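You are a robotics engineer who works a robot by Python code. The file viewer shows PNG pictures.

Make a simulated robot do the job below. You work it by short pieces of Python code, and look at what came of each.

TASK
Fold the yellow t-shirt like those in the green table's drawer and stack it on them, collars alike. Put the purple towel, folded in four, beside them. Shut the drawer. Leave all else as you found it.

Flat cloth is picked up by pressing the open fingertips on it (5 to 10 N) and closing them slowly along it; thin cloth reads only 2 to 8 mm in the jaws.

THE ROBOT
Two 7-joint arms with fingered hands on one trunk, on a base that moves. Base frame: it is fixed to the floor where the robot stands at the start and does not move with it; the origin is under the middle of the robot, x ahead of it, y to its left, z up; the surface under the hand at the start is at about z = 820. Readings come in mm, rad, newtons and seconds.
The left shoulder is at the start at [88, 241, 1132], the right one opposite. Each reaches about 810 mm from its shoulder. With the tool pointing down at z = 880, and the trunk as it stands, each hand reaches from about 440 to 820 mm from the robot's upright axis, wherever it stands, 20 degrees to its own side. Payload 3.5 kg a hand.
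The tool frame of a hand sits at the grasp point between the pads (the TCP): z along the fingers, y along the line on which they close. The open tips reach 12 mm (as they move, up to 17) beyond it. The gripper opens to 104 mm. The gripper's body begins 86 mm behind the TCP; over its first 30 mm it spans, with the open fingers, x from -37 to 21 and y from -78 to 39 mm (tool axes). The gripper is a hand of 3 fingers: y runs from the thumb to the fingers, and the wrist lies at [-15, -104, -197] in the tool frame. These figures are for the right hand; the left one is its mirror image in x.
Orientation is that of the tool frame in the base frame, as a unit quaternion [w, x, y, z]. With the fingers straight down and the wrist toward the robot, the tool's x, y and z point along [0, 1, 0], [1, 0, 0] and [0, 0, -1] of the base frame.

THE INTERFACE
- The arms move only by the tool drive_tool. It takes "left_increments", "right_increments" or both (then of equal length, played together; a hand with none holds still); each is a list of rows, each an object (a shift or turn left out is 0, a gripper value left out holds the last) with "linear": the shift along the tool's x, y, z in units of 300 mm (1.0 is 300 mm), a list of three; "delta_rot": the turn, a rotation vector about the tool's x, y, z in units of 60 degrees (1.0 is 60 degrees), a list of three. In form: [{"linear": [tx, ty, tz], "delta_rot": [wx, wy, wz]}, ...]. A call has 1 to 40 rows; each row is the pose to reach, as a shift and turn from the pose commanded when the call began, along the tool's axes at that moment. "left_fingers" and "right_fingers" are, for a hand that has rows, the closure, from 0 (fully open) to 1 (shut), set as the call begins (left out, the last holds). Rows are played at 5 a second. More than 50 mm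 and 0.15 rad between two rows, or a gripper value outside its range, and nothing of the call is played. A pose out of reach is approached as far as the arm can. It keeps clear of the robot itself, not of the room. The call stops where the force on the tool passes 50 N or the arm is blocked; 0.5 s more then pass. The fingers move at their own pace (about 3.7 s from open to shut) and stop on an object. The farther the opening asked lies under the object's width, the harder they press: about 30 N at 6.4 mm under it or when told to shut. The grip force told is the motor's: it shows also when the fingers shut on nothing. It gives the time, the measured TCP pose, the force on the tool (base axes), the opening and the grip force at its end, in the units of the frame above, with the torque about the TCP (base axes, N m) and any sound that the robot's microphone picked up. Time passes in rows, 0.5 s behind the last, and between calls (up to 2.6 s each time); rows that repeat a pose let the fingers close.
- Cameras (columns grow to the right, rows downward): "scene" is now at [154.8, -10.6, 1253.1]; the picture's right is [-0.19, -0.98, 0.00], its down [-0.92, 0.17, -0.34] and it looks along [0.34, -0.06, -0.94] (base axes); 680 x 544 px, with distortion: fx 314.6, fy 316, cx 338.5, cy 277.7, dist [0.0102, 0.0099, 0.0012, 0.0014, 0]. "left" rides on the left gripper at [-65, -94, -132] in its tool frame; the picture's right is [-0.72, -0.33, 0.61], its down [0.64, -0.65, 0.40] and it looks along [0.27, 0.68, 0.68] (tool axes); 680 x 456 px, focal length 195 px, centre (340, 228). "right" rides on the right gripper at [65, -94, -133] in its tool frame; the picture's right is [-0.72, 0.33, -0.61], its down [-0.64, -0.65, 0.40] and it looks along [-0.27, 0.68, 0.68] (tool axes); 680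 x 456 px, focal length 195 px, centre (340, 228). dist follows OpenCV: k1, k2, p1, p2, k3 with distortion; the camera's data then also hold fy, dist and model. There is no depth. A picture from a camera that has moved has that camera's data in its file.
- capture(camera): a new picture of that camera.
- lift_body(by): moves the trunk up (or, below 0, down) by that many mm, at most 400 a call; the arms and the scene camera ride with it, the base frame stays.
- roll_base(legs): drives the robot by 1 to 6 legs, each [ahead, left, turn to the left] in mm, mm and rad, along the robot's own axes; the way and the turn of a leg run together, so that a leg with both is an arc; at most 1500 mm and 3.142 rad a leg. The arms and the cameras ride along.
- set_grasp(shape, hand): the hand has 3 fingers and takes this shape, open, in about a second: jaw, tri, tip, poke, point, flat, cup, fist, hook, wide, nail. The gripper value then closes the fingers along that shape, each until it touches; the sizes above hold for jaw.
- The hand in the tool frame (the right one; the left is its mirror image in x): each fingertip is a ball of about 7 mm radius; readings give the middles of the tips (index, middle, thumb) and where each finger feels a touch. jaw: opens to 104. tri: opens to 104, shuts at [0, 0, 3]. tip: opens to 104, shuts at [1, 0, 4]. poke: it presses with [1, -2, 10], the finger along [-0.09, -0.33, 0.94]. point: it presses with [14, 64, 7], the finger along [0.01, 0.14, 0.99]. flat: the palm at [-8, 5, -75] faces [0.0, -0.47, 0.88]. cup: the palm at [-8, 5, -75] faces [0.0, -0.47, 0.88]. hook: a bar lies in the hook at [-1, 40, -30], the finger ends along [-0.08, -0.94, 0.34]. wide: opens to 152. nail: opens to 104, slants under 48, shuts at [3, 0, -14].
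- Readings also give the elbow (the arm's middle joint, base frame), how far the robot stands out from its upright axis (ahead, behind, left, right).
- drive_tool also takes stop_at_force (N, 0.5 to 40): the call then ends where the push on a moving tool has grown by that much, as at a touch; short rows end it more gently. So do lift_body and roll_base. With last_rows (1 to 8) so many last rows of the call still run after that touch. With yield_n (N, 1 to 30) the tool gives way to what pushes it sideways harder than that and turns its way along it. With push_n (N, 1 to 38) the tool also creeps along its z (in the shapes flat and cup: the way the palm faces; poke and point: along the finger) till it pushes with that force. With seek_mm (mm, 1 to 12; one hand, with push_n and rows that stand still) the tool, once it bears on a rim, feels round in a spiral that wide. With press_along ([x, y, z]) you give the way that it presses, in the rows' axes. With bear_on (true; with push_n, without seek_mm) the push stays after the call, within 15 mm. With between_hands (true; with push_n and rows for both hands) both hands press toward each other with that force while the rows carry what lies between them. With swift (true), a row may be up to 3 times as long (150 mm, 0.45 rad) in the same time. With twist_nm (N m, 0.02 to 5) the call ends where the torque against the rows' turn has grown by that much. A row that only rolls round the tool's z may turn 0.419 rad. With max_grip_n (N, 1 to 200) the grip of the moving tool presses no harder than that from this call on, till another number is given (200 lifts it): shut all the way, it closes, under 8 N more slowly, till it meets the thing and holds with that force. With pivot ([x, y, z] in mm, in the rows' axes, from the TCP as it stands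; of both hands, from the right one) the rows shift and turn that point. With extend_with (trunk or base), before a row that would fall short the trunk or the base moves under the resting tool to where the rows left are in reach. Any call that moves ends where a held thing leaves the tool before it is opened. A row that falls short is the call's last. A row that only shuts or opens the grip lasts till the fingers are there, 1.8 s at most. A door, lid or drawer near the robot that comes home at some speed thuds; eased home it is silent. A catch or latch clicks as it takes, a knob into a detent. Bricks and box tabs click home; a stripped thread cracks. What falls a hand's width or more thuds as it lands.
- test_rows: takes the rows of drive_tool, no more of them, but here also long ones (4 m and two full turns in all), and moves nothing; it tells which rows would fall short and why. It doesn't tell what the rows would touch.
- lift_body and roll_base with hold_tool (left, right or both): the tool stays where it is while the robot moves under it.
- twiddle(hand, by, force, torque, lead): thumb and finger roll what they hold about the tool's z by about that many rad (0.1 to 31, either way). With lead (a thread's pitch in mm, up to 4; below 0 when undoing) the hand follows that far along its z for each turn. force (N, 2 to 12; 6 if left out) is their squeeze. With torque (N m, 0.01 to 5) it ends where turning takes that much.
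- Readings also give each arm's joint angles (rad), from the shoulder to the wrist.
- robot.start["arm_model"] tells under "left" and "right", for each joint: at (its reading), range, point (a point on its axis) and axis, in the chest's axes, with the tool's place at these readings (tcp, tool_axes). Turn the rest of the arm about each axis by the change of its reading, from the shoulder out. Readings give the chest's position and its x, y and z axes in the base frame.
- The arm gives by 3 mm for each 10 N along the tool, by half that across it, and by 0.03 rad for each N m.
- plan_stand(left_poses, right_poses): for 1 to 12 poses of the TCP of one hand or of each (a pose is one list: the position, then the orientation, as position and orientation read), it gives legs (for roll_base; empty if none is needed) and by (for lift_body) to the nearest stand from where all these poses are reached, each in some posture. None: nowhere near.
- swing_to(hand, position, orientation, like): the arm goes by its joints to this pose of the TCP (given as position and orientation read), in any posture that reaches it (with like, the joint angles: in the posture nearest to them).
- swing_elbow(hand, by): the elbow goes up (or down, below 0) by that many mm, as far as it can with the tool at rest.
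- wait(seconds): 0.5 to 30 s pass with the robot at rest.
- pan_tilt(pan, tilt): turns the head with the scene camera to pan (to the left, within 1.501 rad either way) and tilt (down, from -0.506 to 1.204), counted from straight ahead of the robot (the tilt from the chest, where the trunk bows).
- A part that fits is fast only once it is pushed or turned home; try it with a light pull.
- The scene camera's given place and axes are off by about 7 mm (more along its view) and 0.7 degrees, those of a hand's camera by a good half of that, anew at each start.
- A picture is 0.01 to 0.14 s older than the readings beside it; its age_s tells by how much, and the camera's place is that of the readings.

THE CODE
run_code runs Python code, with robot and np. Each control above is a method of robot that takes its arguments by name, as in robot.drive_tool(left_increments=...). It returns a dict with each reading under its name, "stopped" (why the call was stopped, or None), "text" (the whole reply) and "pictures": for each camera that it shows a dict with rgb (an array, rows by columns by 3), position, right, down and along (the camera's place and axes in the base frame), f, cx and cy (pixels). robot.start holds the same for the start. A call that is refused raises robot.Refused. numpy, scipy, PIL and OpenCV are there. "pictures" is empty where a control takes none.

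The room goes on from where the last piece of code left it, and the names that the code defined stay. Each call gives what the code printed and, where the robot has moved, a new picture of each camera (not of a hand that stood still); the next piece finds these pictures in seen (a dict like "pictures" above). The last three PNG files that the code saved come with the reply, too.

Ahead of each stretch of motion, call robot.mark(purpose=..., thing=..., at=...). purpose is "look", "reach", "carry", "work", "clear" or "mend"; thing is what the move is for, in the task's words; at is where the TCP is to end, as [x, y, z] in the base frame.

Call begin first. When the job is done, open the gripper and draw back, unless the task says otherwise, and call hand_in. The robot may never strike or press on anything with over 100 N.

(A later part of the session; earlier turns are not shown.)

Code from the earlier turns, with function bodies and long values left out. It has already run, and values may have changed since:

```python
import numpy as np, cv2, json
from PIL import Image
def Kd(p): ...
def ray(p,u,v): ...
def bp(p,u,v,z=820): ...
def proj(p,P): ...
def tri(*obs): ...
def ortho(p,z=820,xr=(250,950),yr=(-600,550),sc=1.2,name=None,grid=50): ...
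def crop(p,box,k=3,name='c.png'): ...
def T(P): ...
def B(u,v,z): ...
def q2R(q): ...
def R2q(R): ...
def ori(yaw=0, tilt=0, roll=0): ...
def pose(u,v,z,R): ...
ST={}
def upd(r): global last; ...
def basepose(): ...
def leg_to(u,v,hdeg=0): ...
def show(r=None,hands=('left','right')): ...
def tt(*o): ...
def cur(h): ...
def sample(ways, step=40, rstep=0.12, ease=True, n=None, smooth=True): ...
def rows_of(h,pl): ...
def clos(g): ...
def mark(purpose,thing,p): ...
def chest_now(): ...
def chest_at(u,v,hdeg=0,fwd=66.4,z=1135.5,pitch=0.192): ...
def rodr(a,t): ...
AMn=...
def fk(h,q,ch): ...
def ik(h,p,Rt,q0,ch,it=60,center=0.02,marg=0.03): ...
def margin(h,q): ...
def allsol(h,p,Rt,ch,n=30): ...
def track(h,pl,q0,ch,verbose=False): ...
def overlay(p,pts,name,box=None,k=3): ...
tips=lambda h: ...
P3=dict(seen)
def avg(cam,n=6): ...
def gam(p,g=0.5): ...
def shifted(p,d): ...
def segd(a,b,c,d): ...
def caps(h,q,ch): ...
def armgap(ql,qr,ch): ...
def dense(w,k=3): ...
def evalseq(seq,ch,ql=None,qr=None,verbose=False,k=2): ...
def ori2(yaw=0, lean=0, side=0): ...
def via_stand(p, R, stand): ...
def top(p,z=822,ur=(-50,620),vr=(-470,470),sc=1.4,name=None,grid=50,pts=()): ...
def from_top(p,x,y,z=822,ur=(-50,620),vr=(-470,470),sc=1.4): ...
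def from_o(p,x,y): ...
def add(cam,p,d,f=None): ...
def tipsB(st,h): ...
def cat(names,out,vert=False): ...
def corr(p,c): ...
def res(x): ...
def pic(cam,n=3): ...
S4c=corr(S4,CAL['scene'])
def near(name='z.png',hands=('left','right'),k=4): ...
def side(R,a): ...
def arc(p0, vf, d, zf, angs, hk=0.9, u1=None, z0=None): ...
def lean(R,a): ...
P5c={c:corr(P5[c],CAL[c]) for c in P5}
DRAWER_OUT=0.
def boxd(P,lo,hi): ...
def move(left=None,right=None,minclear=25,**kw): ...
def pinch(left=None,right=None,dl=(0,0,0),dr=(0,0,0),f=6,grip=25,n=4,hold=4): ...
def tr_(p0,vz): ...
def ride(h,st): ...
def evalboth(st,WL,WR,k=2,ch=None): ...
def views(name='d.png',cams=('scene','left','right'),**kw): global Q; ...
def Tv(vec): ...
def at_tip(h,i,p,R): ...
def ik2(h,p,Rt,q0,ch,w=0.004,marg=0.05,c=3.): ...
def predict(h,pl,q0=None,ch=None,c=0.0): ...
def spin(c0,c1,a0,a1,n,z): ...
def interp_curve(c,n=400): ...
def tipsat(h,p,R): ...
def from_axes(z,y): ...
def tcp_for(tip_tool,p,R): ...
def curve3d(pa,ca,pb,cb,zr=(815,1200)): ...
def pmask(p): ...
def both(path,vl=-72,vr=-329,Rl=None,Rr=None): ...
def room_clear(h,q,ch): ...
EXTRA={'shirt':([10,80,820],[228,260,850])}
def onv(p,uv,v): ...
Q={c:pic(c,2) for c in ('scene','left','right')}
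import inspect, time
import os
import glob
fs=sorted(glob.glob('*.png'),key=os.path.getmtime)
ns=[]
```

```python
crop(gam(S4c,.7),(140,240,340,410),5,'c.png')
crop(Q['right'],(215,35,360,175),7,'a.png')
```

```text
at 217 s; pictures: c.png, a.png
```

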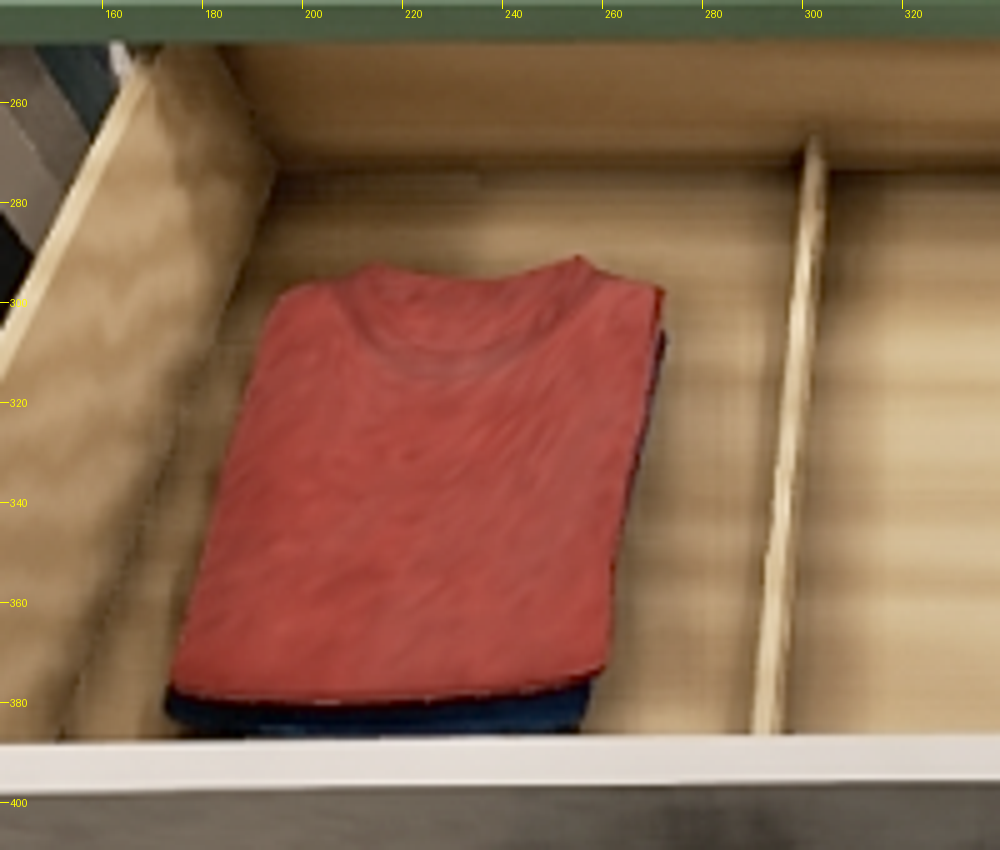

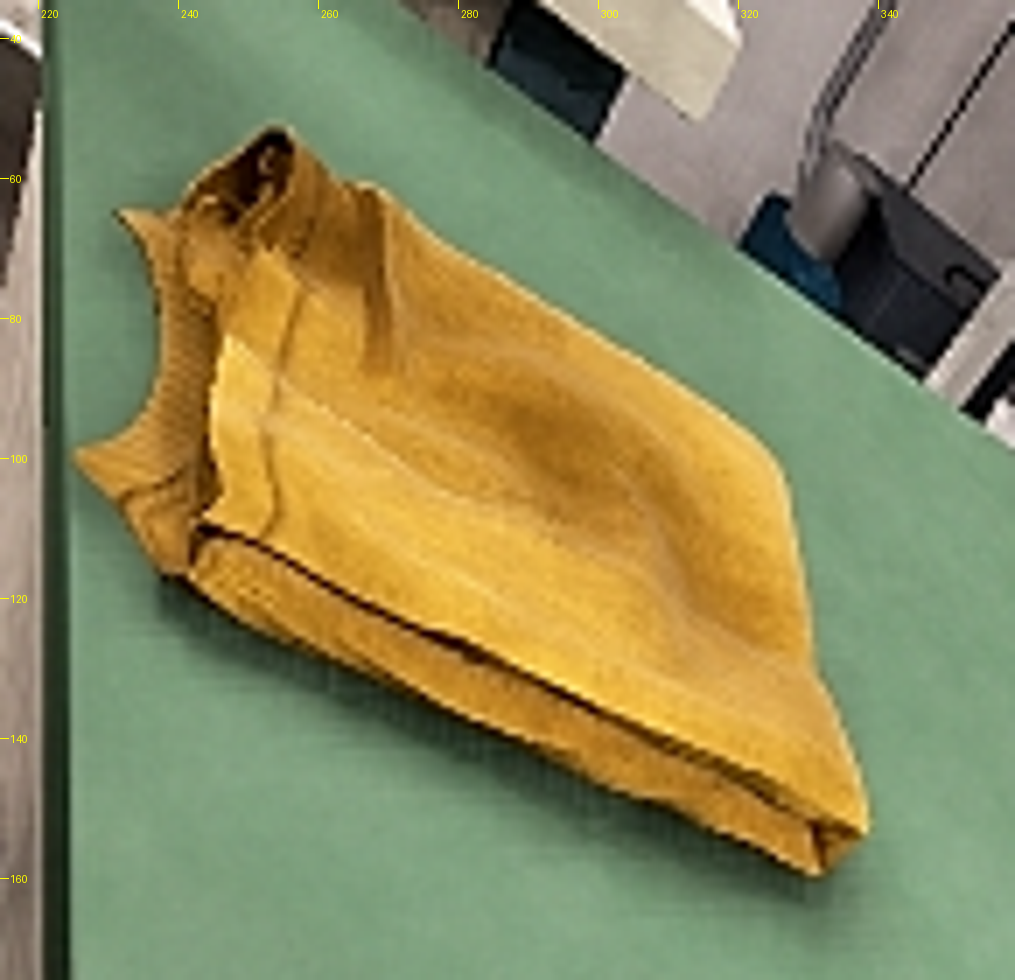

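```python
print(AMn['left']['rng'].round(2).tolist()); print(AMn['right']['rng'].round(2).tolist())
print(Tv(ori(0,0,20).apply([0,0,1])), ST['left_fingertips'], ST['right_fingertips'])
print(list(ST.keys()))
```

```text
[[-1.15, 2.97], [-0.4, 2.57], [-2.57, 2.57], [0.03, 2.51], [-2.86, 2.86], [-2.01, 2.01], [-3.0, 3.0]]
[[-1.15, 2.97], [-0.4, 2.57], [-2.57, 2.57], [0.03, 2.51], [-2.86, 2.86], [-2.01, 2.01], [-3.0, 3.0]]
[ 0.   0.3 -0.9] [[-6.0, 17.3, 3.8], [10.9, 17.3, 3.5], [0.2, -17.3, 2.4]] [[6.2, 17.0, 4.0], [-11.0, 17.3, 3.6], [-0.2, -17.9, 2.5]]
['stopped', 't', 'left_position', 'left_orientation', 'left_ft_force', 'left_torque', 'left_finger_gap', 'left_gripper_force', 'left_shape', 'left_fingertips', 'left_joint angles', 'left_elbow', 'right_position', 'right_orientation', 'right_ft_force', 'right_torque', 'right_finger_gap', 'right_gripper_force', 'right_shape', 'right_fingertips', 'right_joint angles', 'right_elbow', 'trunk travel left (down, up)', 'robot x, y, heading', 'stands out', 'chest position', 'chest axes', 'head pan, tilt', 'arm_model', "left joints allow a turn about the tool's z of", 'left_touch', 'left_mean force', 'right_mean force', "right joints allow a turn about the tool's z of", 'the left forearm leant on something, up to 312 N', 'the left forearm leant on something, up to 315 N', 'stopped in row 3 (right hand)']
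at 217 s; pictures: none, as the robot has not moved
```

```python
def shirtseq(d=350,hw=61,rl=-17,rr=22,vc=170,tg=52,te=-12):
    un=-263-(d-337); ub=un+226
    key=[((40,900),10),((100,846),15),((20,846),15),((-70,830),40),((-50,795),tg),((-20,830),tg),((-90,960),25),((un-10,1000),5),((un-5,875),5),((un+110,790),-5),((ub-35,722),te),((ub-35,850),0)]
    WL=[((u,vc+hw,z),ori(0,t,rl)) for (u,z),t in key];WR=[((u,vc-hw,z),ori(0,t,rr)) for (u,z),t in key]
    return WL,WR
def ev(st,WL,WR,d=350,verbose=False,k=2,ch=None,q0=None):
    global DRAWER_OUT,EXTRA
    sv=(DRAWER_OUT,EXTRA);DRAWER_OUT=d;EXTRA={}
    ch=ch or chest_at(*st);out='';qs={}
    try:
        for h,W in (('left',WL),('right',WR)):
            if W is None: continue
            q=np.array(ST[h+'_joint angles'] if q0 is None else q0[h]);p0,R0=ride(h,st)
            if q0 is None:
                for p,R in dense([(p0,R0),W[0]],6): q,_,_,_=ik2(h,p,R,q,ch,w=0.01,marg=0.01,c=0.6)
            L=[]
            for p,R in dense(W,k):
                q,e,er,el=ik2(h,p,R,q,ch,w=0.01,marg=0.01,c=0.6);L.append((q,max(e,er*200),el,room_clear(h,q,ch),margin(h,q)))
            qs[h]=L;b=min(x[3] for x in L)
            out+=' | %s err %.0f marg %.2f clear %.0f %s'%(h[0],max(x[1] for x in L),min(x[4] for x in L),*b)
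        if len(qs)==2: out+=' | gap %.0f'%min(armgap(a[0],b[0],ch) for a,b in zip(qs['left'],qs['right']))
        print(st,out)
        if verbose:
            for h in qs:
                for x in qs[h][::k]: print('   ',h[0],np.round(x[0],2).tolist(),round(x[1]),x[2],'%.0f %s'%x[3])
    finally: DRAWER_OUT,EXTRA=sv
    return qs
WL,WR=shirtseq()
for u in (-600,-660,-720):
    for v,hd in ((-75,0),(-75,15),(-20,0),(-20,12),(40,0),(40,10)):
        ev((u,v,hd),WL,WR)
```

```text
(-600, -75, 0)  | l err 39 marg 0.01 clear -30 upper/pile | r err 13 marg 0.01 clear 27 fore/front | gap 48
(-600, -75, 15)  | l err 15 marg 0.01 clear -50 upper/pile | r err 0 marg 0.01 clear 27 fore/front | gap 48
(-600, -20, 0)  | l err 64 marg 0.01 clear -38 upper/white | r err 0 marg 0.01 clear 27 fore/front | gap 48
(-600, -20, 12)  | l err 40 marg 0.01 clear -62 upper/pile | r err 0 marg 0.01 clear 27 fore/front | gap 48
(-600, 40, 0)  | l err 83 marg 0.01 clear -62 upper/white | r err 0 marg 0.01 clear 25 fore/front | gap 48
(-600, 40, 10)  | l err 58 marg 0.01 clear -62 upper/white | r err 16 marg 0.01 clear 27 fore/front | gap 48
(-660, -75, 0)  | l err 12 marg 0.01 clear -19 fore/sideL | r err 54 marg 0.01 clear 22 fore/front | gap 48
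(-660, -75, 15)  | l err 28 marg 0.12 clear -53 upper/pile | r err 0 marg 0.01 clear 27 fore/front | gap 43
(-660, -20, 0)  | l err 32 marg 0.01 clear -62 upper/pile | r err 28 marg 0.01 clear 21 fore/front | gap 48
(-660, -20, 12)  | l err 11 marg 0.01 clear -62 upper/pile | r err 0 marg 0.01 clear 26 fore/front | gap 46
(-660, 40, 0)  | l err 45 marg 0.01 clear -62 upper/pile | r err 6 marg 0.03 clear 11 fore/front | gap 48
(-660, 40, 10)  | l err 17 marg 0.01 clear -62 upper/pile | r err 0 marg 0.01 clear 23 fore/front | gap 48
(-720, -75, 0)  | l err 27 marg 0.13 clear -31 upper/pile | r err 100 marg 0.01 clear 17 fore/front | gap 48
(-720, -75, 15)  | l err 77 marg 0.16 clear -50 upper/pile | r err 40 marg 0.09 clear 23 fore/front | gap 44
(-720, -20, 0)  | l err 19 marg 0.04 clear -62 upper/pile | r err 76 marg 0.01 clear 16 fore/front | gap 48
(-720, -20, 12)  | l err 60 marg 0.16 clear -62 upper/pile | r err 29 marg 0.08 clear 18 fore/front | gap 46
(-720, 40, 0)  | l err 15 marg 0.01 clear -62 upper/pile | r err 55 marg 0.11 clear 7 fore/front | gap 48
(-720, 40, 10)  | l err 51 marg 0.15 clear -62 upper/pile | r err 15 marg 0.09 clear 9 fore/front | gap 48
at 217 s; pictures: none, as the robot has not moved
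```

```python
_=ev((-680,-75,10),WL,WR,verbose=True)
ch=chest_now();print(T(ch[0]),ch[1].round(3))
x,R,pts,_=fk('left',ST['left_joint angles'],ch);print(T(pts),np.linalg.norm(np.diff(pts,axis=0),axis=1))
for z in (1135,1235,1300):
  for st in ((-620,-60,8),(-680,-60,8)):
    print(z,end=' ');ev(st,WL,WR,ch=chest_at(*st,z=z))
```

```text
(-680, -75, 10)  | l err 27 marg 0.12 clear -49 upper/pile | r err 29 marg 0.04 clear 24 fore/front | gap 48
    l [1.42, 0.34, -0.89, 0.75, 1.17, -0.84, 0.08] 0 [-374.4  303.7 1049.7] 144 upper/white
    l [1.46, 0.09, -0.73, 0.2, 1.34, -0.56, -0.43] 27 [-348.1  236.5 1062.7] 100 wrist/green
    l [1.19, 0.41, -0.8, 0.96, 1.05, -0.71, 0.12] 0 [-407.8  320.6  995.4] 95 upper/white
    l [0.59, 0.59, -0.51, 1.57, 0.69, -0.28, 0.24] 0 [-544.   352.2  902.9] 31 upper/white
    l [0.66, 0.56, -0.72, 1.27, 0.65, 0.21, 0.26] 0 [-525.5  342.4  903.8] -19 fore/sideL
    l [0.77, 0.55, -0.75, 1.24, 0.66, 0.14, 0.29] 0 [-500.5  343.2  918.5] 16 fore/sideL
    l [0.95, 0.79, -0.6, 1.84, 0.81, -0.89, 0.58] 0 [-503.7  405.2  984. ] 5 upper/pile
    l [0.89, 1.28, -0.42, 2.39, 1.28, -1.23, 0.9] 0 [-604.7  472.3 1073.2] -19 upper/pile
    l [0.54, 1.27, -0.56, 2.34, 0.89, -0.91, 0.91] 0 [-628.5  466.1 1042. ] -49 upper/pile
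    l [0.86, 0.78, -0.78, 1.68, 0.97, -1.07, 0.56] 0 [-516.1  399.9  966.3] 8 upper/pile
    l [1.08, 0.41, -0.84, 0.92, 1.06, -1.01, 0.19] 0 [-425.1  317.7  967.3] 34 wrist/sideL
    l [1.08, 0.62, -0.76, 1.43, 0.99, -1.1, 0.43] 0 [-456.5  371.4  985.7] 51 upper/white
    r [1.54, -0.1, -1.35, 0.71, 0.65, -0.83, 1.3] 0 [-276.4 -190.4 1071. ] 155 wrist/green
    r [1.48, -0.28, -1.36, 0.2, 0.64, -0.44, 1.16] 29 [-304.2 -140.9 1058.9] 95 wrist/green
    r [1.41, -0.04, -1.42, 0.87, 0.36, -0.81, 1.54] 0 [-282.  -208.2 1030.8] 105 wrist/green
    r [1.17, 0.08, -1.58, 1.35, -0.45, -1.17, 1.98] 0 [-307.8 -248.2  961.3] 67 fore/front
    r [1.09, -0.03, -1.67, 1.01, -0.79, -1.11, 2.25] 0 [-329.8 -219.9  942.5] 24 fore/front
    r [1.15, -0.01, -1.6, 1.02, -0.75, -1.04, 2.19] 0 [-316.5 -222.9  958.1] 65 fore/front
    r [1.39, 0.12, -1.33, 1.65, 0.12, -1.41, 1.64] 0 [-272.  -254.4 1028.2] 177 upper/front
    r [1.54, -0.04, -1.29, 2.04, 0.61, -1.97, 1.99] 0 [-270.8 -205.3 1072.6] 220 upper/front
    r [1.43, 0.03, -1.63, 1.99, 0.42, -1.72, 2.15] 0 [-275.7 -229.2 1031.6] 158 wrist/front
    r [1.36, 0.12, -1.59, 1.5, 0.56, -1.2, 1.87] 0 [-278.3 -255.5 1012. ] 132 wrist/front
    r [1.3, -0.07, -1.51, 0.8, 0.83, -0.84, 1.41] 0 [-298.4 -202.2  998.6] 71 wrist/green
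    r [1.46, 0.1, -1.49, 1.31, 0.63, -1.13, 1.67] 0 [-267.9 -247.1 1043.7] 165 wrist/green
[-230.5 -298.5 1136. ] [[ 0.9  0.4  0.2]
 [-0.4  0.9 -0.1]
 [-0.2  0.   1. ]]
[[-210.2 -125.1 1132.2]
 [-209.9  -58.1 1132.2]
 [-197.2   31.  1122.7]
 [-139.4  235.3 1104.6]
 [ -52.9  202.8 1119.8]
 [  92.6   86.3 1152.9]
 [ 126.9   73.5 1111.9]] [ 67.   90.4 213.1  93.6 189.3  55. ]
1135 (-620, -60, 8)  | l err 24 marg 0.01 clear -61 upper/pile | r err 0 marg 0.01 clear 27 fore/front | gap 48
1135 (-680, -60, 8)  | l err 18 marg 0.07 clear -62 upper/pile | r err 30 marg 0.05 clear 23 fore/front | gap 48
1235 (-620, -60, 8)  | l err 22 marg 0.01 clear -20 upper/pile | r err 16 marg 0.01 clear 27 fore/front | gap 48
1235 (-680, -60, 8)  | l err 45 marg 0.08 clear -19 fore/sideL | r err 61 marg 0.05 clear 27 fore/front | gap 48
1300 (-620, -60, 8)  | l err 24 marg 0.01 clear -19 fore/sideL | r err 45 marg 0.04 clear 34 fore/front | gap 48
1300 (-680, -60, 8)  | l err 201 marg 0.01 clear -32 fore/white | r err 88 marg 0.05 clear 41 fore/front | gap 48
at 217 s; pictures: none, as the robot has not moved
```

```python
def shirtseq(d=350,hw=61,rl=0,rr=35,vc=170,tg=50,te=-12):
    un=-263-(d-337); ub=un+226
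    key=[((40,900),15),((100,846),20),((20,846),20),((-70,830),40),((-50,795),tg),((-20,830),tg),((-90,940),30),((un-10,950),15),((un-5,875),10),((un+110,790),-3),((ub-35,722),te),((ub-35,850),0)]
    WL=[((u,vc+hw,z),ori(0,t,rl)) for (u,z),t in key];WR=[((u,vc-hw,z),ori(0,t,rr)) for (u,z),t in key]
    return WL,WR
for rl,rr in ((0,35),(8,43)):
    WL,WR=shirtseq(rl=rl,rr=rr);print(rl,rr)
    for u in (-600,-660):
        for v,hd in ((-180,10),(-180,20),(-120,0),(-120,10),(-120,20),(-60,0),(-60,10)):
            ev((u,v,hd),WL,WR)
```

```text
0 35
(-600, -180, 10)  | l err 17 marg 0.01 clear -0 fore/front | r err 17 marg 0.01 clear 42 fore/front | gap 41
(-600, -180, 20)  | l err 0 marg 0.01 clear 0 fore/front | r err 0 marg 0.05 clear 28 upper/front | gap 41
(-600, -120, 0)  | l err 59 marg 0.01 clear -2 fore/front | r err 25 marg 0.01 clear 36 fore/front | gap 41
(-600, -120, 10)  | l err 49 marg 0.01 clear -10 upper/pile | r err 0 marg 0.07 clear 20 upper/front | gap 41
(-600, -120, 20)  | l err 28 marg 0.01 clear -14 upper/pile | r err 0 marg 0.01 clear -9 upper/front | gap 41
(-600, -60, 0)  | l err 91 marg 0.01 clear -11 upper/white | r err 0 marg 0.11 clear 24 upper/front | gap 41
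(-600, -60, 10)  | l err 75 marg 0.01 clear -51 upper/pile | r err 0 marg 0.03 clear -6 upper/front | gap 41
(-660, -180, 10)  | l err 10 marg 0.06 clear 1 fore/front | r err 59 marg 0.01 clear 30 fore/front | gap 41
(-660, -180, 20)  | l err 45 marg 0.16 clear 3 fore/front | r err 17 marg 0.15 clear 39 fore/front | gap 35
(-660, -120, 0)  | l err 36 marg 0.01 clear -4 fore/front | r err 68 marg 0.01 clear 25 fore/front | gap 41
(-660, -120, 10)  | l err 18 marg 0.01 clear -5 fore/front | r err 25 marg 0.09 clear 31 fore/front | gap 41
(-660, -120, 20)  | l err 34 marg 0.06 clear -2 fore/front | r err 0 marg 0.08 clear 24 upper/front | gap 38
(-660, -60, 0)  | l err 61 marg 0.01 clear -44 upper/pile | r err 37 marg 0.01 clear 19 fore/front | gap 41
(-660, -60, 10)  | l err 37 marg 0.01 clear -51 upper/pile | r err 0 marg 0.15 clear 18 fore/front | gap 41
8 43
(-600, -180, 10)  | l err 33 marg 0.01 clear -5 fore/front | r err 14 marg 0.01 clear 46 fore/front | gap 44
(-600, -180, 20)  | l err 14 marg 0.01 clear -5 fore/front | r err 0 marg 0.20 clear 12 upper/front | gap 44
(-600, -120, 0)  | l err 76 marg 0.01 clear 15 fore/front | r err 22 marg 0.01 clear 36 fore/front | gap 44
(-600, -120, 10)  | l err 64 marg 0.01 clear -11 upper/pile | r err 0 marg 0.24 clear 7 upper/front | gap 44
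(-600, -120, 20)  | l err 40 marg 0.01 clear -14 upper/pile | r err 0 marg 0.17 clear -12 upper/front | gap 44
(-600, -60, 0)  | l err 105 marg 0.01 clear -6 upper/white | r err 0 marg 0.18 clear 9 fore/front | gap 44
(-600, -60, 10)  | l err 84 marg 0.01 clear -47 upper/pile | r err 0 marg 0.11 clear -8 upper/front | gap 44
(-660, -180, 10)  | l err 4 marg 0.01 clear -4 fore/front | r err 58 marg 0.01 clear 32 fore/front | gap 44
(-660, -180, 20)  | l err 40 marg 0.12 clear -1 fore/front | r err 16 marg 0.17 clear 33 upper/front | gap 41
(-660, -120, 0)  | l err 50 marg 0.01 clear 5 fore/front | r err 67 marg 0.01 clear 26 fore/front | gap 44
(-660, -120, 10)  | l err 29 marg 0.01 clear -11 upper/pile | r err 26 marg 0.13 clear 20 fore/front | gap 44
(-660, -120, 20)  | l err 30 marg 0.02 clear -5 fore/front | r err 0 marg 0.26 clear 11 upper/front | gap 43
(-660, -60, 0)  | l err 70 marg 0.01 clear -31 upper/pile | r err 39 marg 0.02 clear -12 fore/front | gap 44
(-660, -60, 10)  | l err 43 marg 0.01 clear -48 upper/pile | r err 1 marg 0.18 clear 6 fore/front | gap 44
at 217 s; pictures: none, as the robot has not moved
```

```python
def shirtseq(d=350,hw=61,rl=0,rr=35,vc=170,tg=50,te=-12):
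    un=-263-(d-337); ub=un+226
    key=[((0,880),22),((45,822),22),((-35,822),22),((-40,830),40),((14,818),tg),((-15,830),tg),((-90,930),35),((un+5,930),25),((un+5,875),20),((un+110,790),3),((ub-35,722),te),((ub-35,850),0)]
    WL=[((u,vc+hw,z),ori(0,t,rl)) for (u,z),t in key];WR=[((u,vc-hw,z),ori(0,t,rr)) for (u,z),t in key]
    return WL,WR
WL,WR=shirtseq(rl=-3,rr=32)
for z in (1135,1200):
    print(z)
    for u in (-590,-620,-650):
        for v,hd in ((-220,20),(-180,12),(-180,20),(-140,12),(-140,20)):
            ev((u,v,hd),WL,WR,ch=chest_at(u,v,hd,z=z))
```

```text
1135
(-590, -220, 20)  | l err 0 marg 0.14 clear 30 fore/sideL | r err 0 marg 0.06 clear 49 upper/front | gap 40
(-590, -180, 12)  | l err 10 marg 0.01 clear 27 fore/front | r err 0 marg 0.06 clear 38 upper/front | gap 40
(-590, -180, 20)  | l err 0 marg 0.02 clear 30 fore/sideL | r err 0 marg 0.10 clear 18 upper/front | gap 40
(-590, -140, 12)  | l err 33 marg 0.01 clear 13 upper/pile | r err 0 marg 0.14 clear 14 upper/front | gap 40
(-590, -140, 20)  | l err 19 marg 0.01 clear 23 fore/front | r err 0 marg 0.09 clear -5 upper/front | gap 40
(-620, -220, 20)  | l err 0 marg 0.21 clear 30 fore/sideL | r err 0 marg 0.11 clear 57 wrist/green | gap 40
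(-620, -180, 12)  | l err 0 marg 0.01 clear 30 fore/sideL | r err 0 marg 0.06 clear 53 upper/front | gap 40
(-620, -180, 20)  | l err 0 marg 0.09 clear 30 fore/sideL | r err 0 marg 0.14 clear 30 upper/front | gap 40
(-620, -140, 12)  | l err 21 marg 0.01 clear 8 upper/pile | r err 0 marg 0.18 clear 29 upper/front | gap 40
(-620, -140, 20)  | l err 4 marg 0.01 clear 11 upper/pile | r err 0 marg 0.12 clear 8 upper/front | gap 40
(-650, -220, 20)  | l err 10 marg 0.17 clear 30 fore/sideL | r err 7 marg 0.02 clear 61 wrist/green | gap 39
(-650, -180, 12)  | l err 0 marg 0.08 clear 30 fore/sideL | r err 13 marg 0.01 clear 64 upper/front | gap 40
(-650, -180, 20)  | l err 0 marg 0.17 clear 30 fore/sideL | r err 0 marg 0.19 clear 44 upper/front | gap 40
(-650, -140, 12)  | l err 6 marg 0.01 clear 9 upper/pile | r err 0 marg 0.22 clear 45 upper/front | gap 40
(-650, -140, 20)  | l err 0 marg 0.08 clear 26 upper/pile | r err 0 marg 0.16 clear 22 upper/front | gap 40
1200
(-590, -220, 20)  | l err 0 marg 0.23 clear 30 fore/sideL | r err 12 marg 0.01 clear 57 wrist/green | gap 40
(-590, -180, 12)  | l err 0 marg 0.06 clear 30 fore/sideL | r err 14 marg 0.01 clear 58 wrist/green | gap 40
(-590, -180, 20)  | l err 0 marg 0.12 clear 30 fore/sideL | r err 0 marg 0.22 clear 57 wrist/green | gap 40
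(-590, -140, 12)  | l err 11 marg 0.01 clear 30 fore/sideL | r err 0 marg 0.17 clear 57 wrist/green | gap 40
(-590, -140, 20)  | l err 0 marg 0.02 clear 30 fore/sideL | r err 0 marg 0.26 clear 54 upper/front | gap 40
(-620, -220, 20)  | l err 6 marg 0.19 clear 30 fore/sideL | r err 23 marg 0.01 clear 66 wrist/green | gap 40
(-620, -180, 12)  | l err 0 marg 0.11 clear 30 fore/sideL | r err 26 marg 0.01 clear 69 wrist/green | gap 40
(-620, -180, 20)  | l err 0 marg 0.19 clear 30 fore/sideL | r err 2 marg 0.09 clear 57 wrist/green | gap 40
(-620, -140, 12)  | l err 0 marg 0.01 clear 30 fore/sideL | r err 4 marg 0.02 clear 57 wrist/green | gap 40
(-620, -140, 20)  | l err 0 marg 0.09 clear 30 fore/sideL | r err 0 marg 0.29 clear 57 wrist/green | gap 40
(-650, -220, 20)  | l err 29 marg 0.17 clear 38 fore/sideL | r err 36 marg 0.01 clear 78 wrist/green | gap 40
(-650, -180, 12)  | l err 0 marg 0.18 clear 30 fore/sideL | r err 39 marg 0.01 clear 82 fore/front | gap 40
(-650, -180, 20)  | l err 18 marg 0.17 clear 33 fore/sideL | r err 14 marg 0.07 clear 61 wrist/green | gap 36
(-650, -140, 12)  | l err 0 marg 0.08 clear 30 fore/sideL | r err 18 marg 0.02 clear 67 wrist/green | gap 40
(-650, -140, 20)  | l err 8 marg 0.17 clear 30 fore/sideL | r err 0 marg 0.29 clear 57 wrist/green | gap 37
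at 217 s; pictures: none, as the robot has not moved
```

```python
S_=(-632,-200,20)
# clearance of the riding arms along the way
for f in np.linspace(0,1,6):
    b=basepose();st=tuple(b[i]+(S_[i]-b[i])*f for i in range(3));ch=chest_at(*st)
    print(np.round(st),[('%.0f %s'%room_clear(h,ST[h+'_joint angles'],ch)) for h in ('left','right')])
mark('reach','drawer handle',(-24,5,713))
r=upd(robot.roll_base(legs=[leg_to(*S_)]));show(r)
```

```text
[-297. -294.   -0.] ['205 wrist/shirt', '212 wrist/green']
[-364. -275.    4.] ['204 wrist/shirt', '215 upper/green']
[-431. -256.    8.] ['192 upper/white', '211 upper/green']
[-498. -238.   12.] ['119 upper/pile', '218 upper/green']
[-565. -219.   16.] ['90 upper/pile', '236 upper/green']
[-632. -200.   20.] ['75 upper/pile', '264 upper/green']
t 219.9 stopped None base [-636.2 -205.5   19.6] chest [-283.0, 10.1, 1136.1] trunk [-230.0, 524.0]
  left T [-275.9  274.1  965.4] F [-0.   0.9 -0.1] gap 19.2 grip 0.1 elbow [-664.6  351.6 1105. ] q [1.1, 1.4, -0.78, 2.11, 1.31, -1.06, 0.36]
  right T [-328.9   10.5  939.8] F [-0.1  0.2  0.3] gap 21.4 grip 0.1 elbow [-182.2 -313.  1095. ] q [1.63, 0.14, -1.45, 2.14, 0.94, -1.43, 1.1]
at 220 s; pictures: scene, right, left
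```

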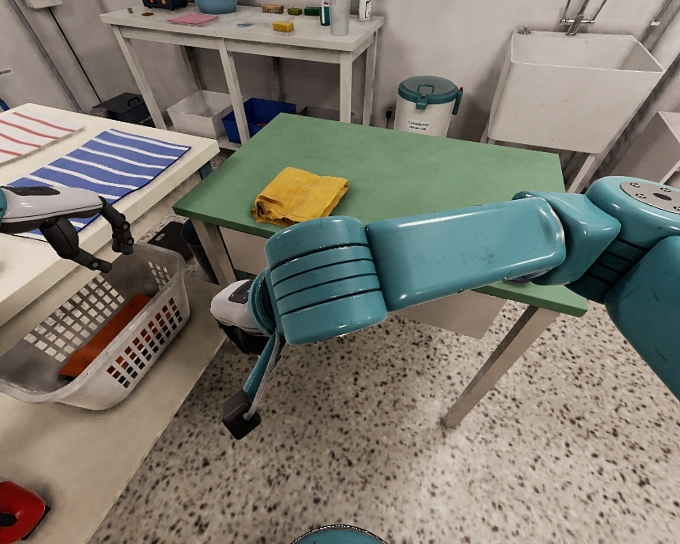

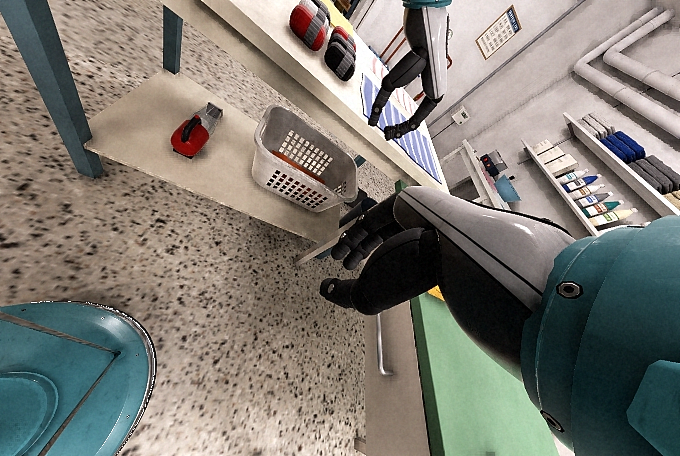

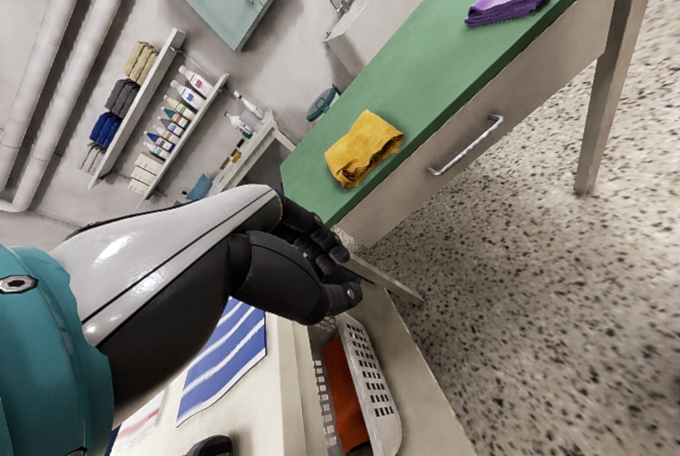

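```python
Q={c:pic(c) for c in ('scene','left','right')}
pts=[(-28,66,717),(-28,3,717),(-28,-60,717),(-3,460,820),(-3,-455,820),(-3,170,820)]
overlay(Q['left'],pts,'a.png',box=(300,40,560,250),k=4)
crop(Q['left'],(315,100,415,200),9,'c.png')
Rh=ori(0,45);zt=np.array([.7071,0,-.7071]);H=np.array([-28,5,717.])
wl=[((-210,150,900),ori(-8,25)),(H-100*zt,Rh),(H-40*zt,Rh)]
wr=[((-170,-140,960),ori(15,15,15)),((-90,-170,960),ori(0,20,25)),((-80,-170,960),ori(0,20,25))]
move(left=wl,right=wr,test=True)
WL=[(H-40*zt,Rh),((-25,6,712),Rh),((-200,6,712),Rh),((-385,6,712),Rh),((-415,6,745),Rh)]
_=ev(tuple(basepose()),WL,None,d=0,verbose=True,ch=chest_now())
```

```text
predict left clear 66 upper/pile err 0 q [0.49, 0.11, -0.73, 1.37, -0.99, -0.35, 1.3] elbow [-534.1  103.   850. ]
  predict right clear 250 wrist/green err 3 q [1.52, 0.93, -1.49, 2.37, 0.32, -1.42, 1.93] elbow [-207.7 -545.4 1084.9]
TEST 17 rows: every row is in reach
left fingertips at the last pose, as now bent (base frame): [[274.0, -16.0, 754.0], [280.0, 0.0, 754.0], [252.0, -1.0, 730.0]]
right fingertips at the last pose, as now bent (base frame): [[195.0, -158.0, 965.0], [191.0, -173.0, 958.0], [162.0, -152.0, 952.0]]
(np.float64(-636.2203616034576), np.float64(-205.49185259071874), np.float64(19.559239276068283))  | l err 0 marg 0.35 clear 117 wrist/green
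    l [0.46, 0.08, -0.66, 1.37, -0.96, -0.3, 1.2] 0 [-538.1   90.6  846.7] 146 wrist/green
    l [0.59, 0.01, -0.71, 1.06, -1.53, -0.27, 1.84] 0 [-497.7   83.9  862.3] 117 wrist/green
    l [0.12, 0.36, -0.78, 1.74, -1.32, -0.45, 1.59] 0 [-660.3  135.5  842.5] 248 upper/white
    l [-0.27, 0.72, -0.93, 2.02, -1.77, -0.77, 1.97] 0 [-778.4  191.6  907.2] 192 upper/white
    l [-0.36, 0.81, -0.94, 2.17, -1.77, -0.83, 1.92] 0 [-797.2  208.   932.5] 177 upper/white
at 220 s; pictures: scene, a.png, c.png
```

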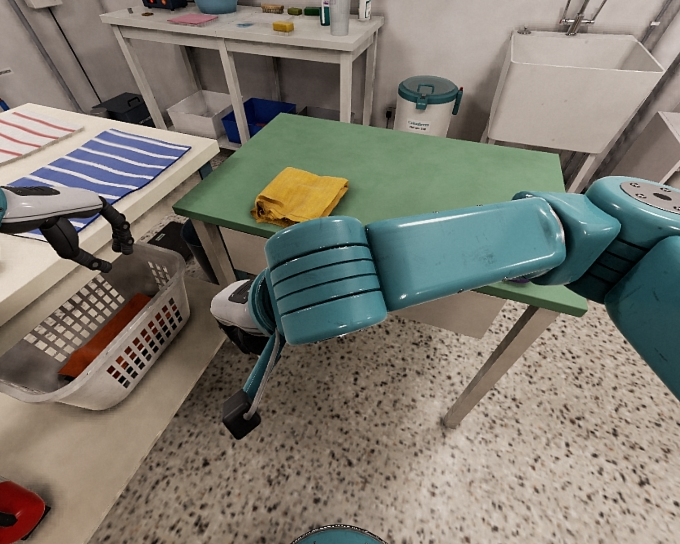

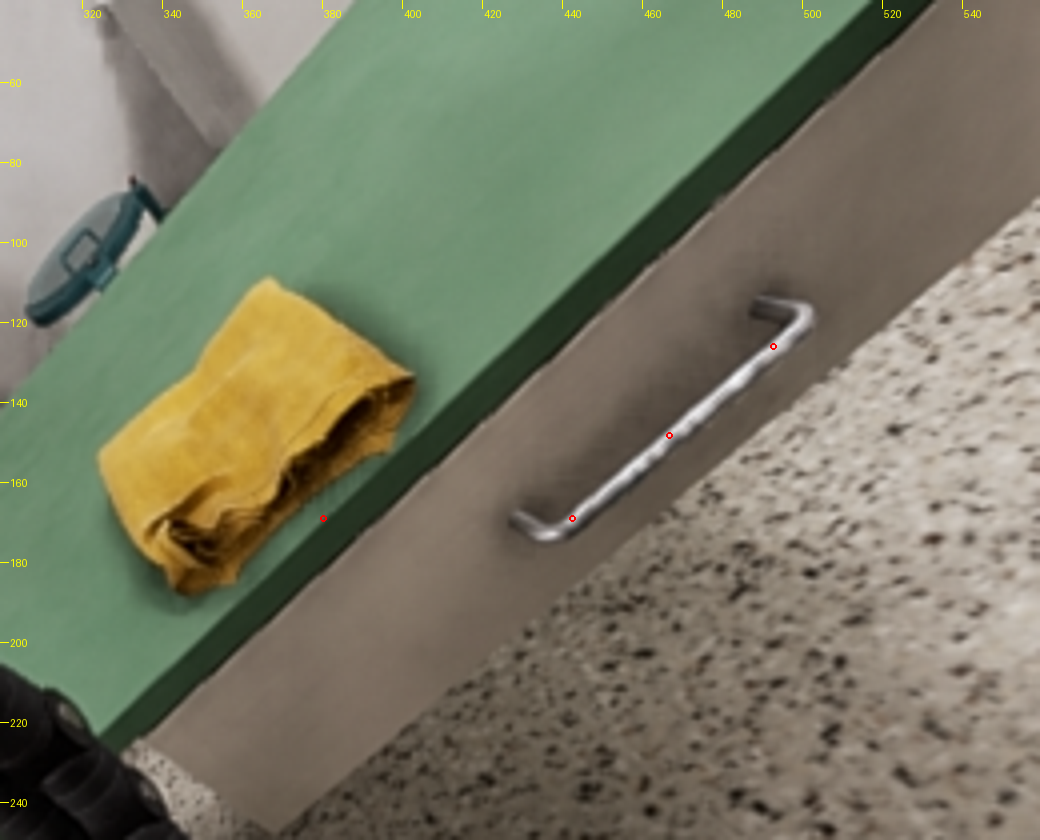

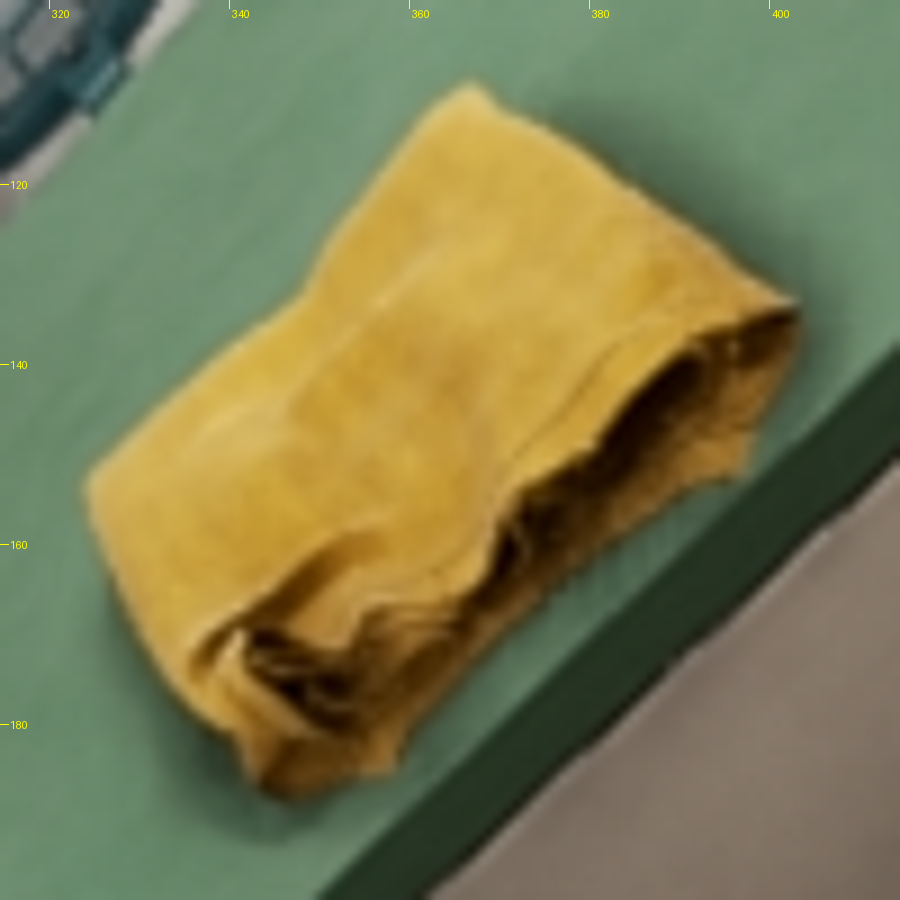

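```python
mark('reach','drawer handle',H+4*zt)
wr=[((-170,-110,960),ori(15,15,15)),((-70,-130,960),ori(0,20,25)),((-60,-130,960),ori(0,20,25))]
r=move(left=wl,right=wr,lf=clos(40),rf=0)
Q={c:pic(c) for c in ('scene','left','right')}
overlay(Q['left'],pts,'a.png',box=(240,130,520,400),k=3)
```

```text
t 224.0 stopped None base [-636.7 -205.4   19.6] chest [-283.1, 10.1, 1136.3] trunk [-230.0, 524.0]
  left T [-57.    4.6 745.3] F [-2.8  2.3  1.9] gap 37.8 grip 0.1 elbow [-534.7  102.9  850. ] q [0.49, 0.11, -0.73, 1.38, -1.0, -0.35, 1.3]
  right T [ -60.5 -130.1  959.9] F [-0.6  0.7  1.2] gap 102.9 grip 0.1 elbow [-195.2 -504.  1055. ] q [1.4, 0.77, -1.34, 2.22, 0.3, -1.45, 1.82]
  extra {"left joints allow a turn about the tool's z of": [5.411, -0.349], "right joints allow a turn about the tool's z of": [1.396, -1.571]}
at 224 s; pictures: scene, right, left, a.png
```

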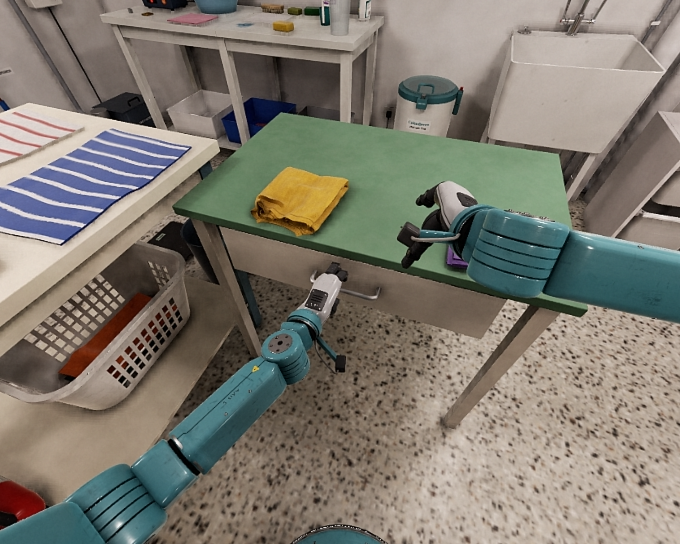

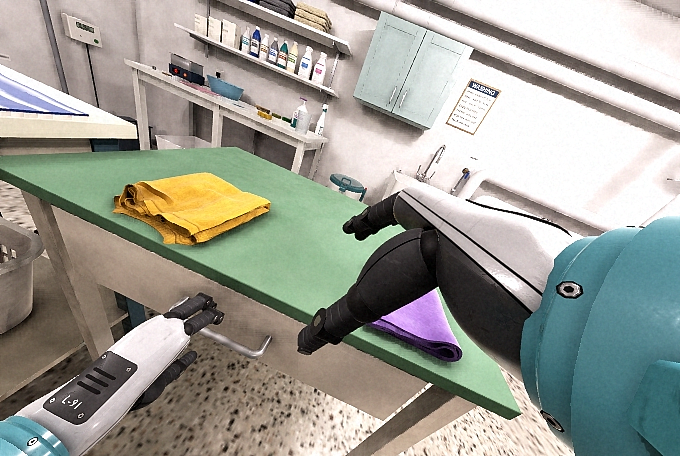

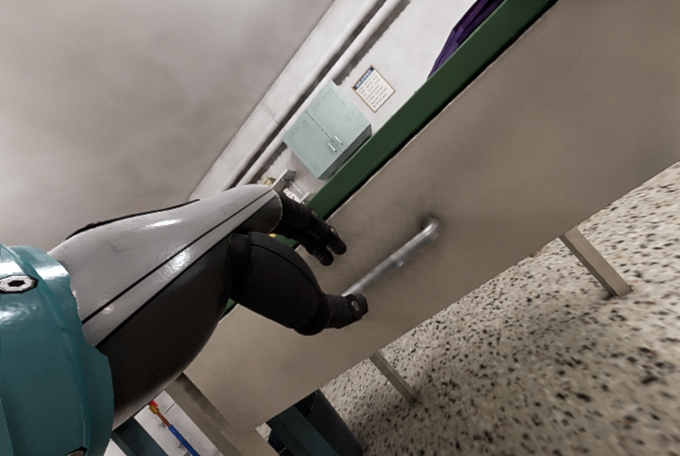

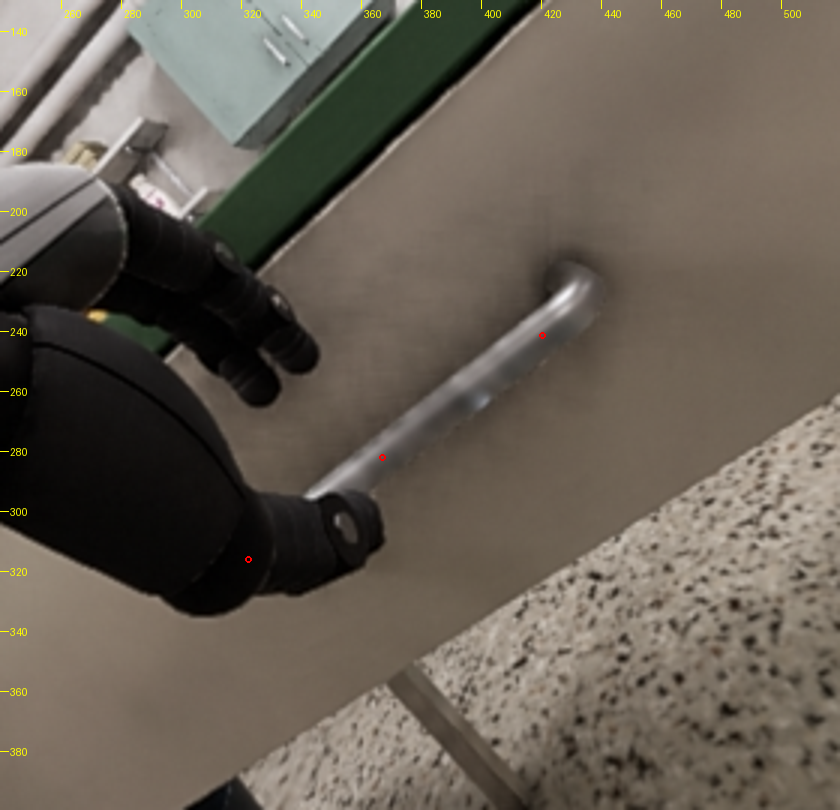

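```python
r=move(left=[(H+4*zt+np.array([0,0,0.5]),Rh)],lf=clos(26),stop_at_force=8,step=15)
r=move(left=[(None,None)],n=1,hold=3,lf=1,max_grip_n=40)
print(ST['left_touch'])
G0=cur('left')[0];print(G0)
move(left=[((G0[0]-335,G0[1],G0[2]),Rh)],test=True)
```

```text
t 226.3 stopped None base [-636.8 -205.4   19.6] chest [-283.7, 10.4, 1136.2] trunk [-230.0, 524.0]
  left T [-27.    5.1 715.5] F [-8.7  2.8  3.9] gap 24.2 grip 0.0 elbow [-498.7   88.   863. ] q [0.59, 0.03, -0.74, 1.08, -1.48, -0.3, 1.82]
  extra {'left_touch': [None, [10.9, 37.7, -1.2], None], "left joints allow a turn about the tool's z of": [1.571, -0.524]}
t 228.2 stopped None base [-636.8 -205.4   19.6] chest [-282.1, 10.0, 1135.9] trunk [-230.0, 524.0]
  left T [-25.1   4.9 711.4] F [-1.9  0.4 -6.8] gap 0.0 grip 30.0 elbow [-496.5   87.8  863. ] q [0.6, 0.03, -0.75, 1.06, -1.5, -0.3, 1.86]
  extra {'left_mean force': [-2.72, 3.32, 0.42], 'left_touch': [[-7.2, 6.0, -12.1], [11.9, 0.7, -4.6], [-0.8, -4.2, -6.1]], 'right_mean force': [-0.22, 0.56, 0.57], "left joints allow a turn about the tool's z of": [1.571, -0.524]}
[[-7.2, 6.0, -12.1], [11.9, 0.7, -4.6], [-0.8, -4.2, -6.1]]
[-25.1   4.9 711.4]
  predict left clear 137 wrist/green err 0 q [-0.23, 0.66, -0.88, 2.0, -1.72, -0.7, 1.93] elbow [-769.4  180.7  895.6]
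TEST 10 rows: every row is in reach
left fingertips at the last pose, as now bent (base frame): [[-19.0, 101.0, 715.0], [-15.0, 119.0, 713.0], [-22.0, 109.0, 711.0]]
at 228 s; pictures: scene, left
```

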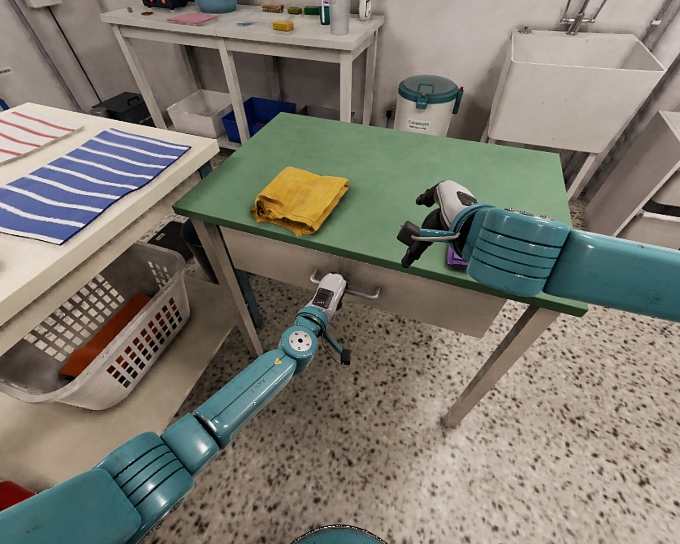

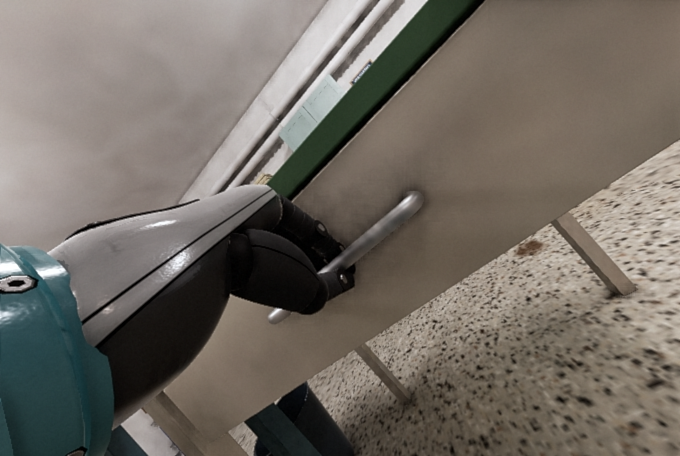

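```python
mark('work','drawer',(G0[0]-365,G0[1],G0[2]))
r=move(left=[((G0[0]-335,G0[1],G0[2]+1),Rh)],yield_n=8,step=28)
if r['stopped'] is None:
    p,R=cur('left')
    r=move(left=[((p[0]-30,p[1],p[2]),None)],stop_at_force=7,step=10,ease=False)
print(G0[0]-cur('left')[0][0], r['text'][-300:])
```

```text
t 231.4 stopped None base [-636.7 -205.4   19.6] chest [-282.8, 10.0, 1136.1] trunk [-230.0, 524.0]
  left T [-355.8    5.5  710. ] F [0.7 1.5 1.6] gap 0.0 grip 30.1 elbow [-777.   164.6  892. ] q [-0.28, 0.61, -0.81, 1.97, -1.84, -0.64, 2.01]
  extra {'left_touch': [[-8.7, 8.7, -12.4], None, [-0.4, -1.9, -3.0]], "left joints allow a turn about the tool's z of": [3.84, -1.222]}
t 232.8 stopped stopped in row 2 (left hand): the force on the tool changed by as much as was asked; the commanded pose now lies on the row's line, as far along as the tool got base [-636.8 -205.3   19.6] chest [-282.9, 10.1, 1136.2] trunk [-230.0, 524.0]
  left T [-365.6    5.3  709.2] F [-0.6  1.9  2. ] gap 0.0 grip 30.2 elbow [-781.2  167.2  895.9] q [-0.29, 0.62, -0.82, 1.97, -1.87, -0.68, 2.04]
  extra {'left_touch': [[-7.0, 8.0, -11.8], None, None], "left joints allow a turn about the tool's z of": [3.665, -1.222], 'stopped in row 2 (left hand)': "the force on the tool changed by as much as was asked; the commanded pose now lies on the row's line, as far along as the tool got"}
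340.4389967521544 10.1, 1136.2]
chest axes: [[0.9812, -0.0308, -0.1904], [0.0314, 0.9995, 0.0001], [0.1903, -0.0061, 0.9817]]
head pan, tilt: [-0.002, 0.848]
stopped in row 2 (left hand): the force on the tool changed by as much as was asked; the commanded pose now lies on the row's line, as far along as the tool got
at 233 s; pictures: scene, left
```

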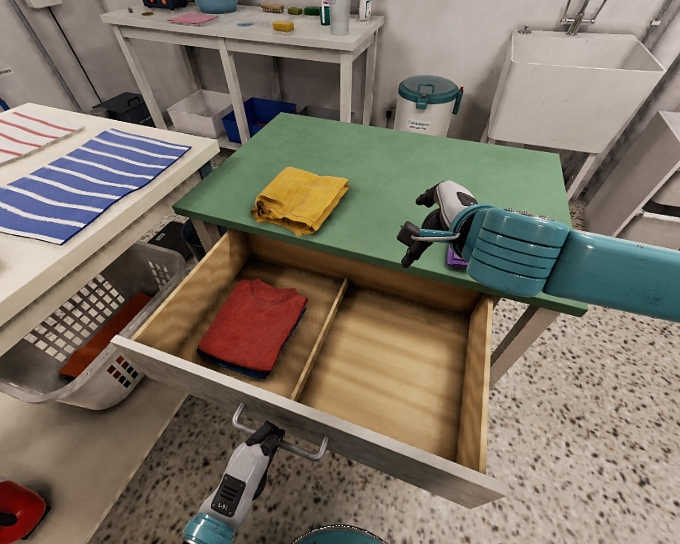

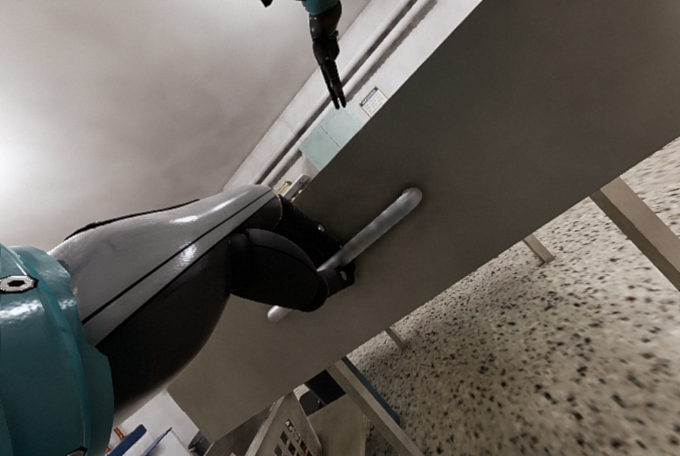

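```python
DRAWER_OUT=340
G1=cur('left')[0]
Q={c:pic(c) for c in ('scene','left','right')}
SD=Q['scene'];RD=Q['right']
top(gam(SD,.7),z=688,ur=(-340,60),vr=(-40,340),sc=2.2,name='a1.png',grid=20)
top(gam(RD,.7),z=688,ur=(-340,60),vr=(-40,340),sc=2.2,name='a2.png',grid=20)
cat(['a1.png','a2.png'],'a.png')
top(SD,z=840,ur=(-30,260),vr=(40,300),sc=3,name='a1.png',grid=20)
top(RD,z=840,ur=(-30,260),vr=(40,300),sc=3,name='a2.png',grid=20)
cat(['a1.png','a2.png'],'c.png')
Image.fromarray(RD['rgb']).save('f.png')
for n in ('a.png','c.png'): Image.open(n).save(n)
```

```text
at 233 s; pictures: f.png, a.png, c.png
```

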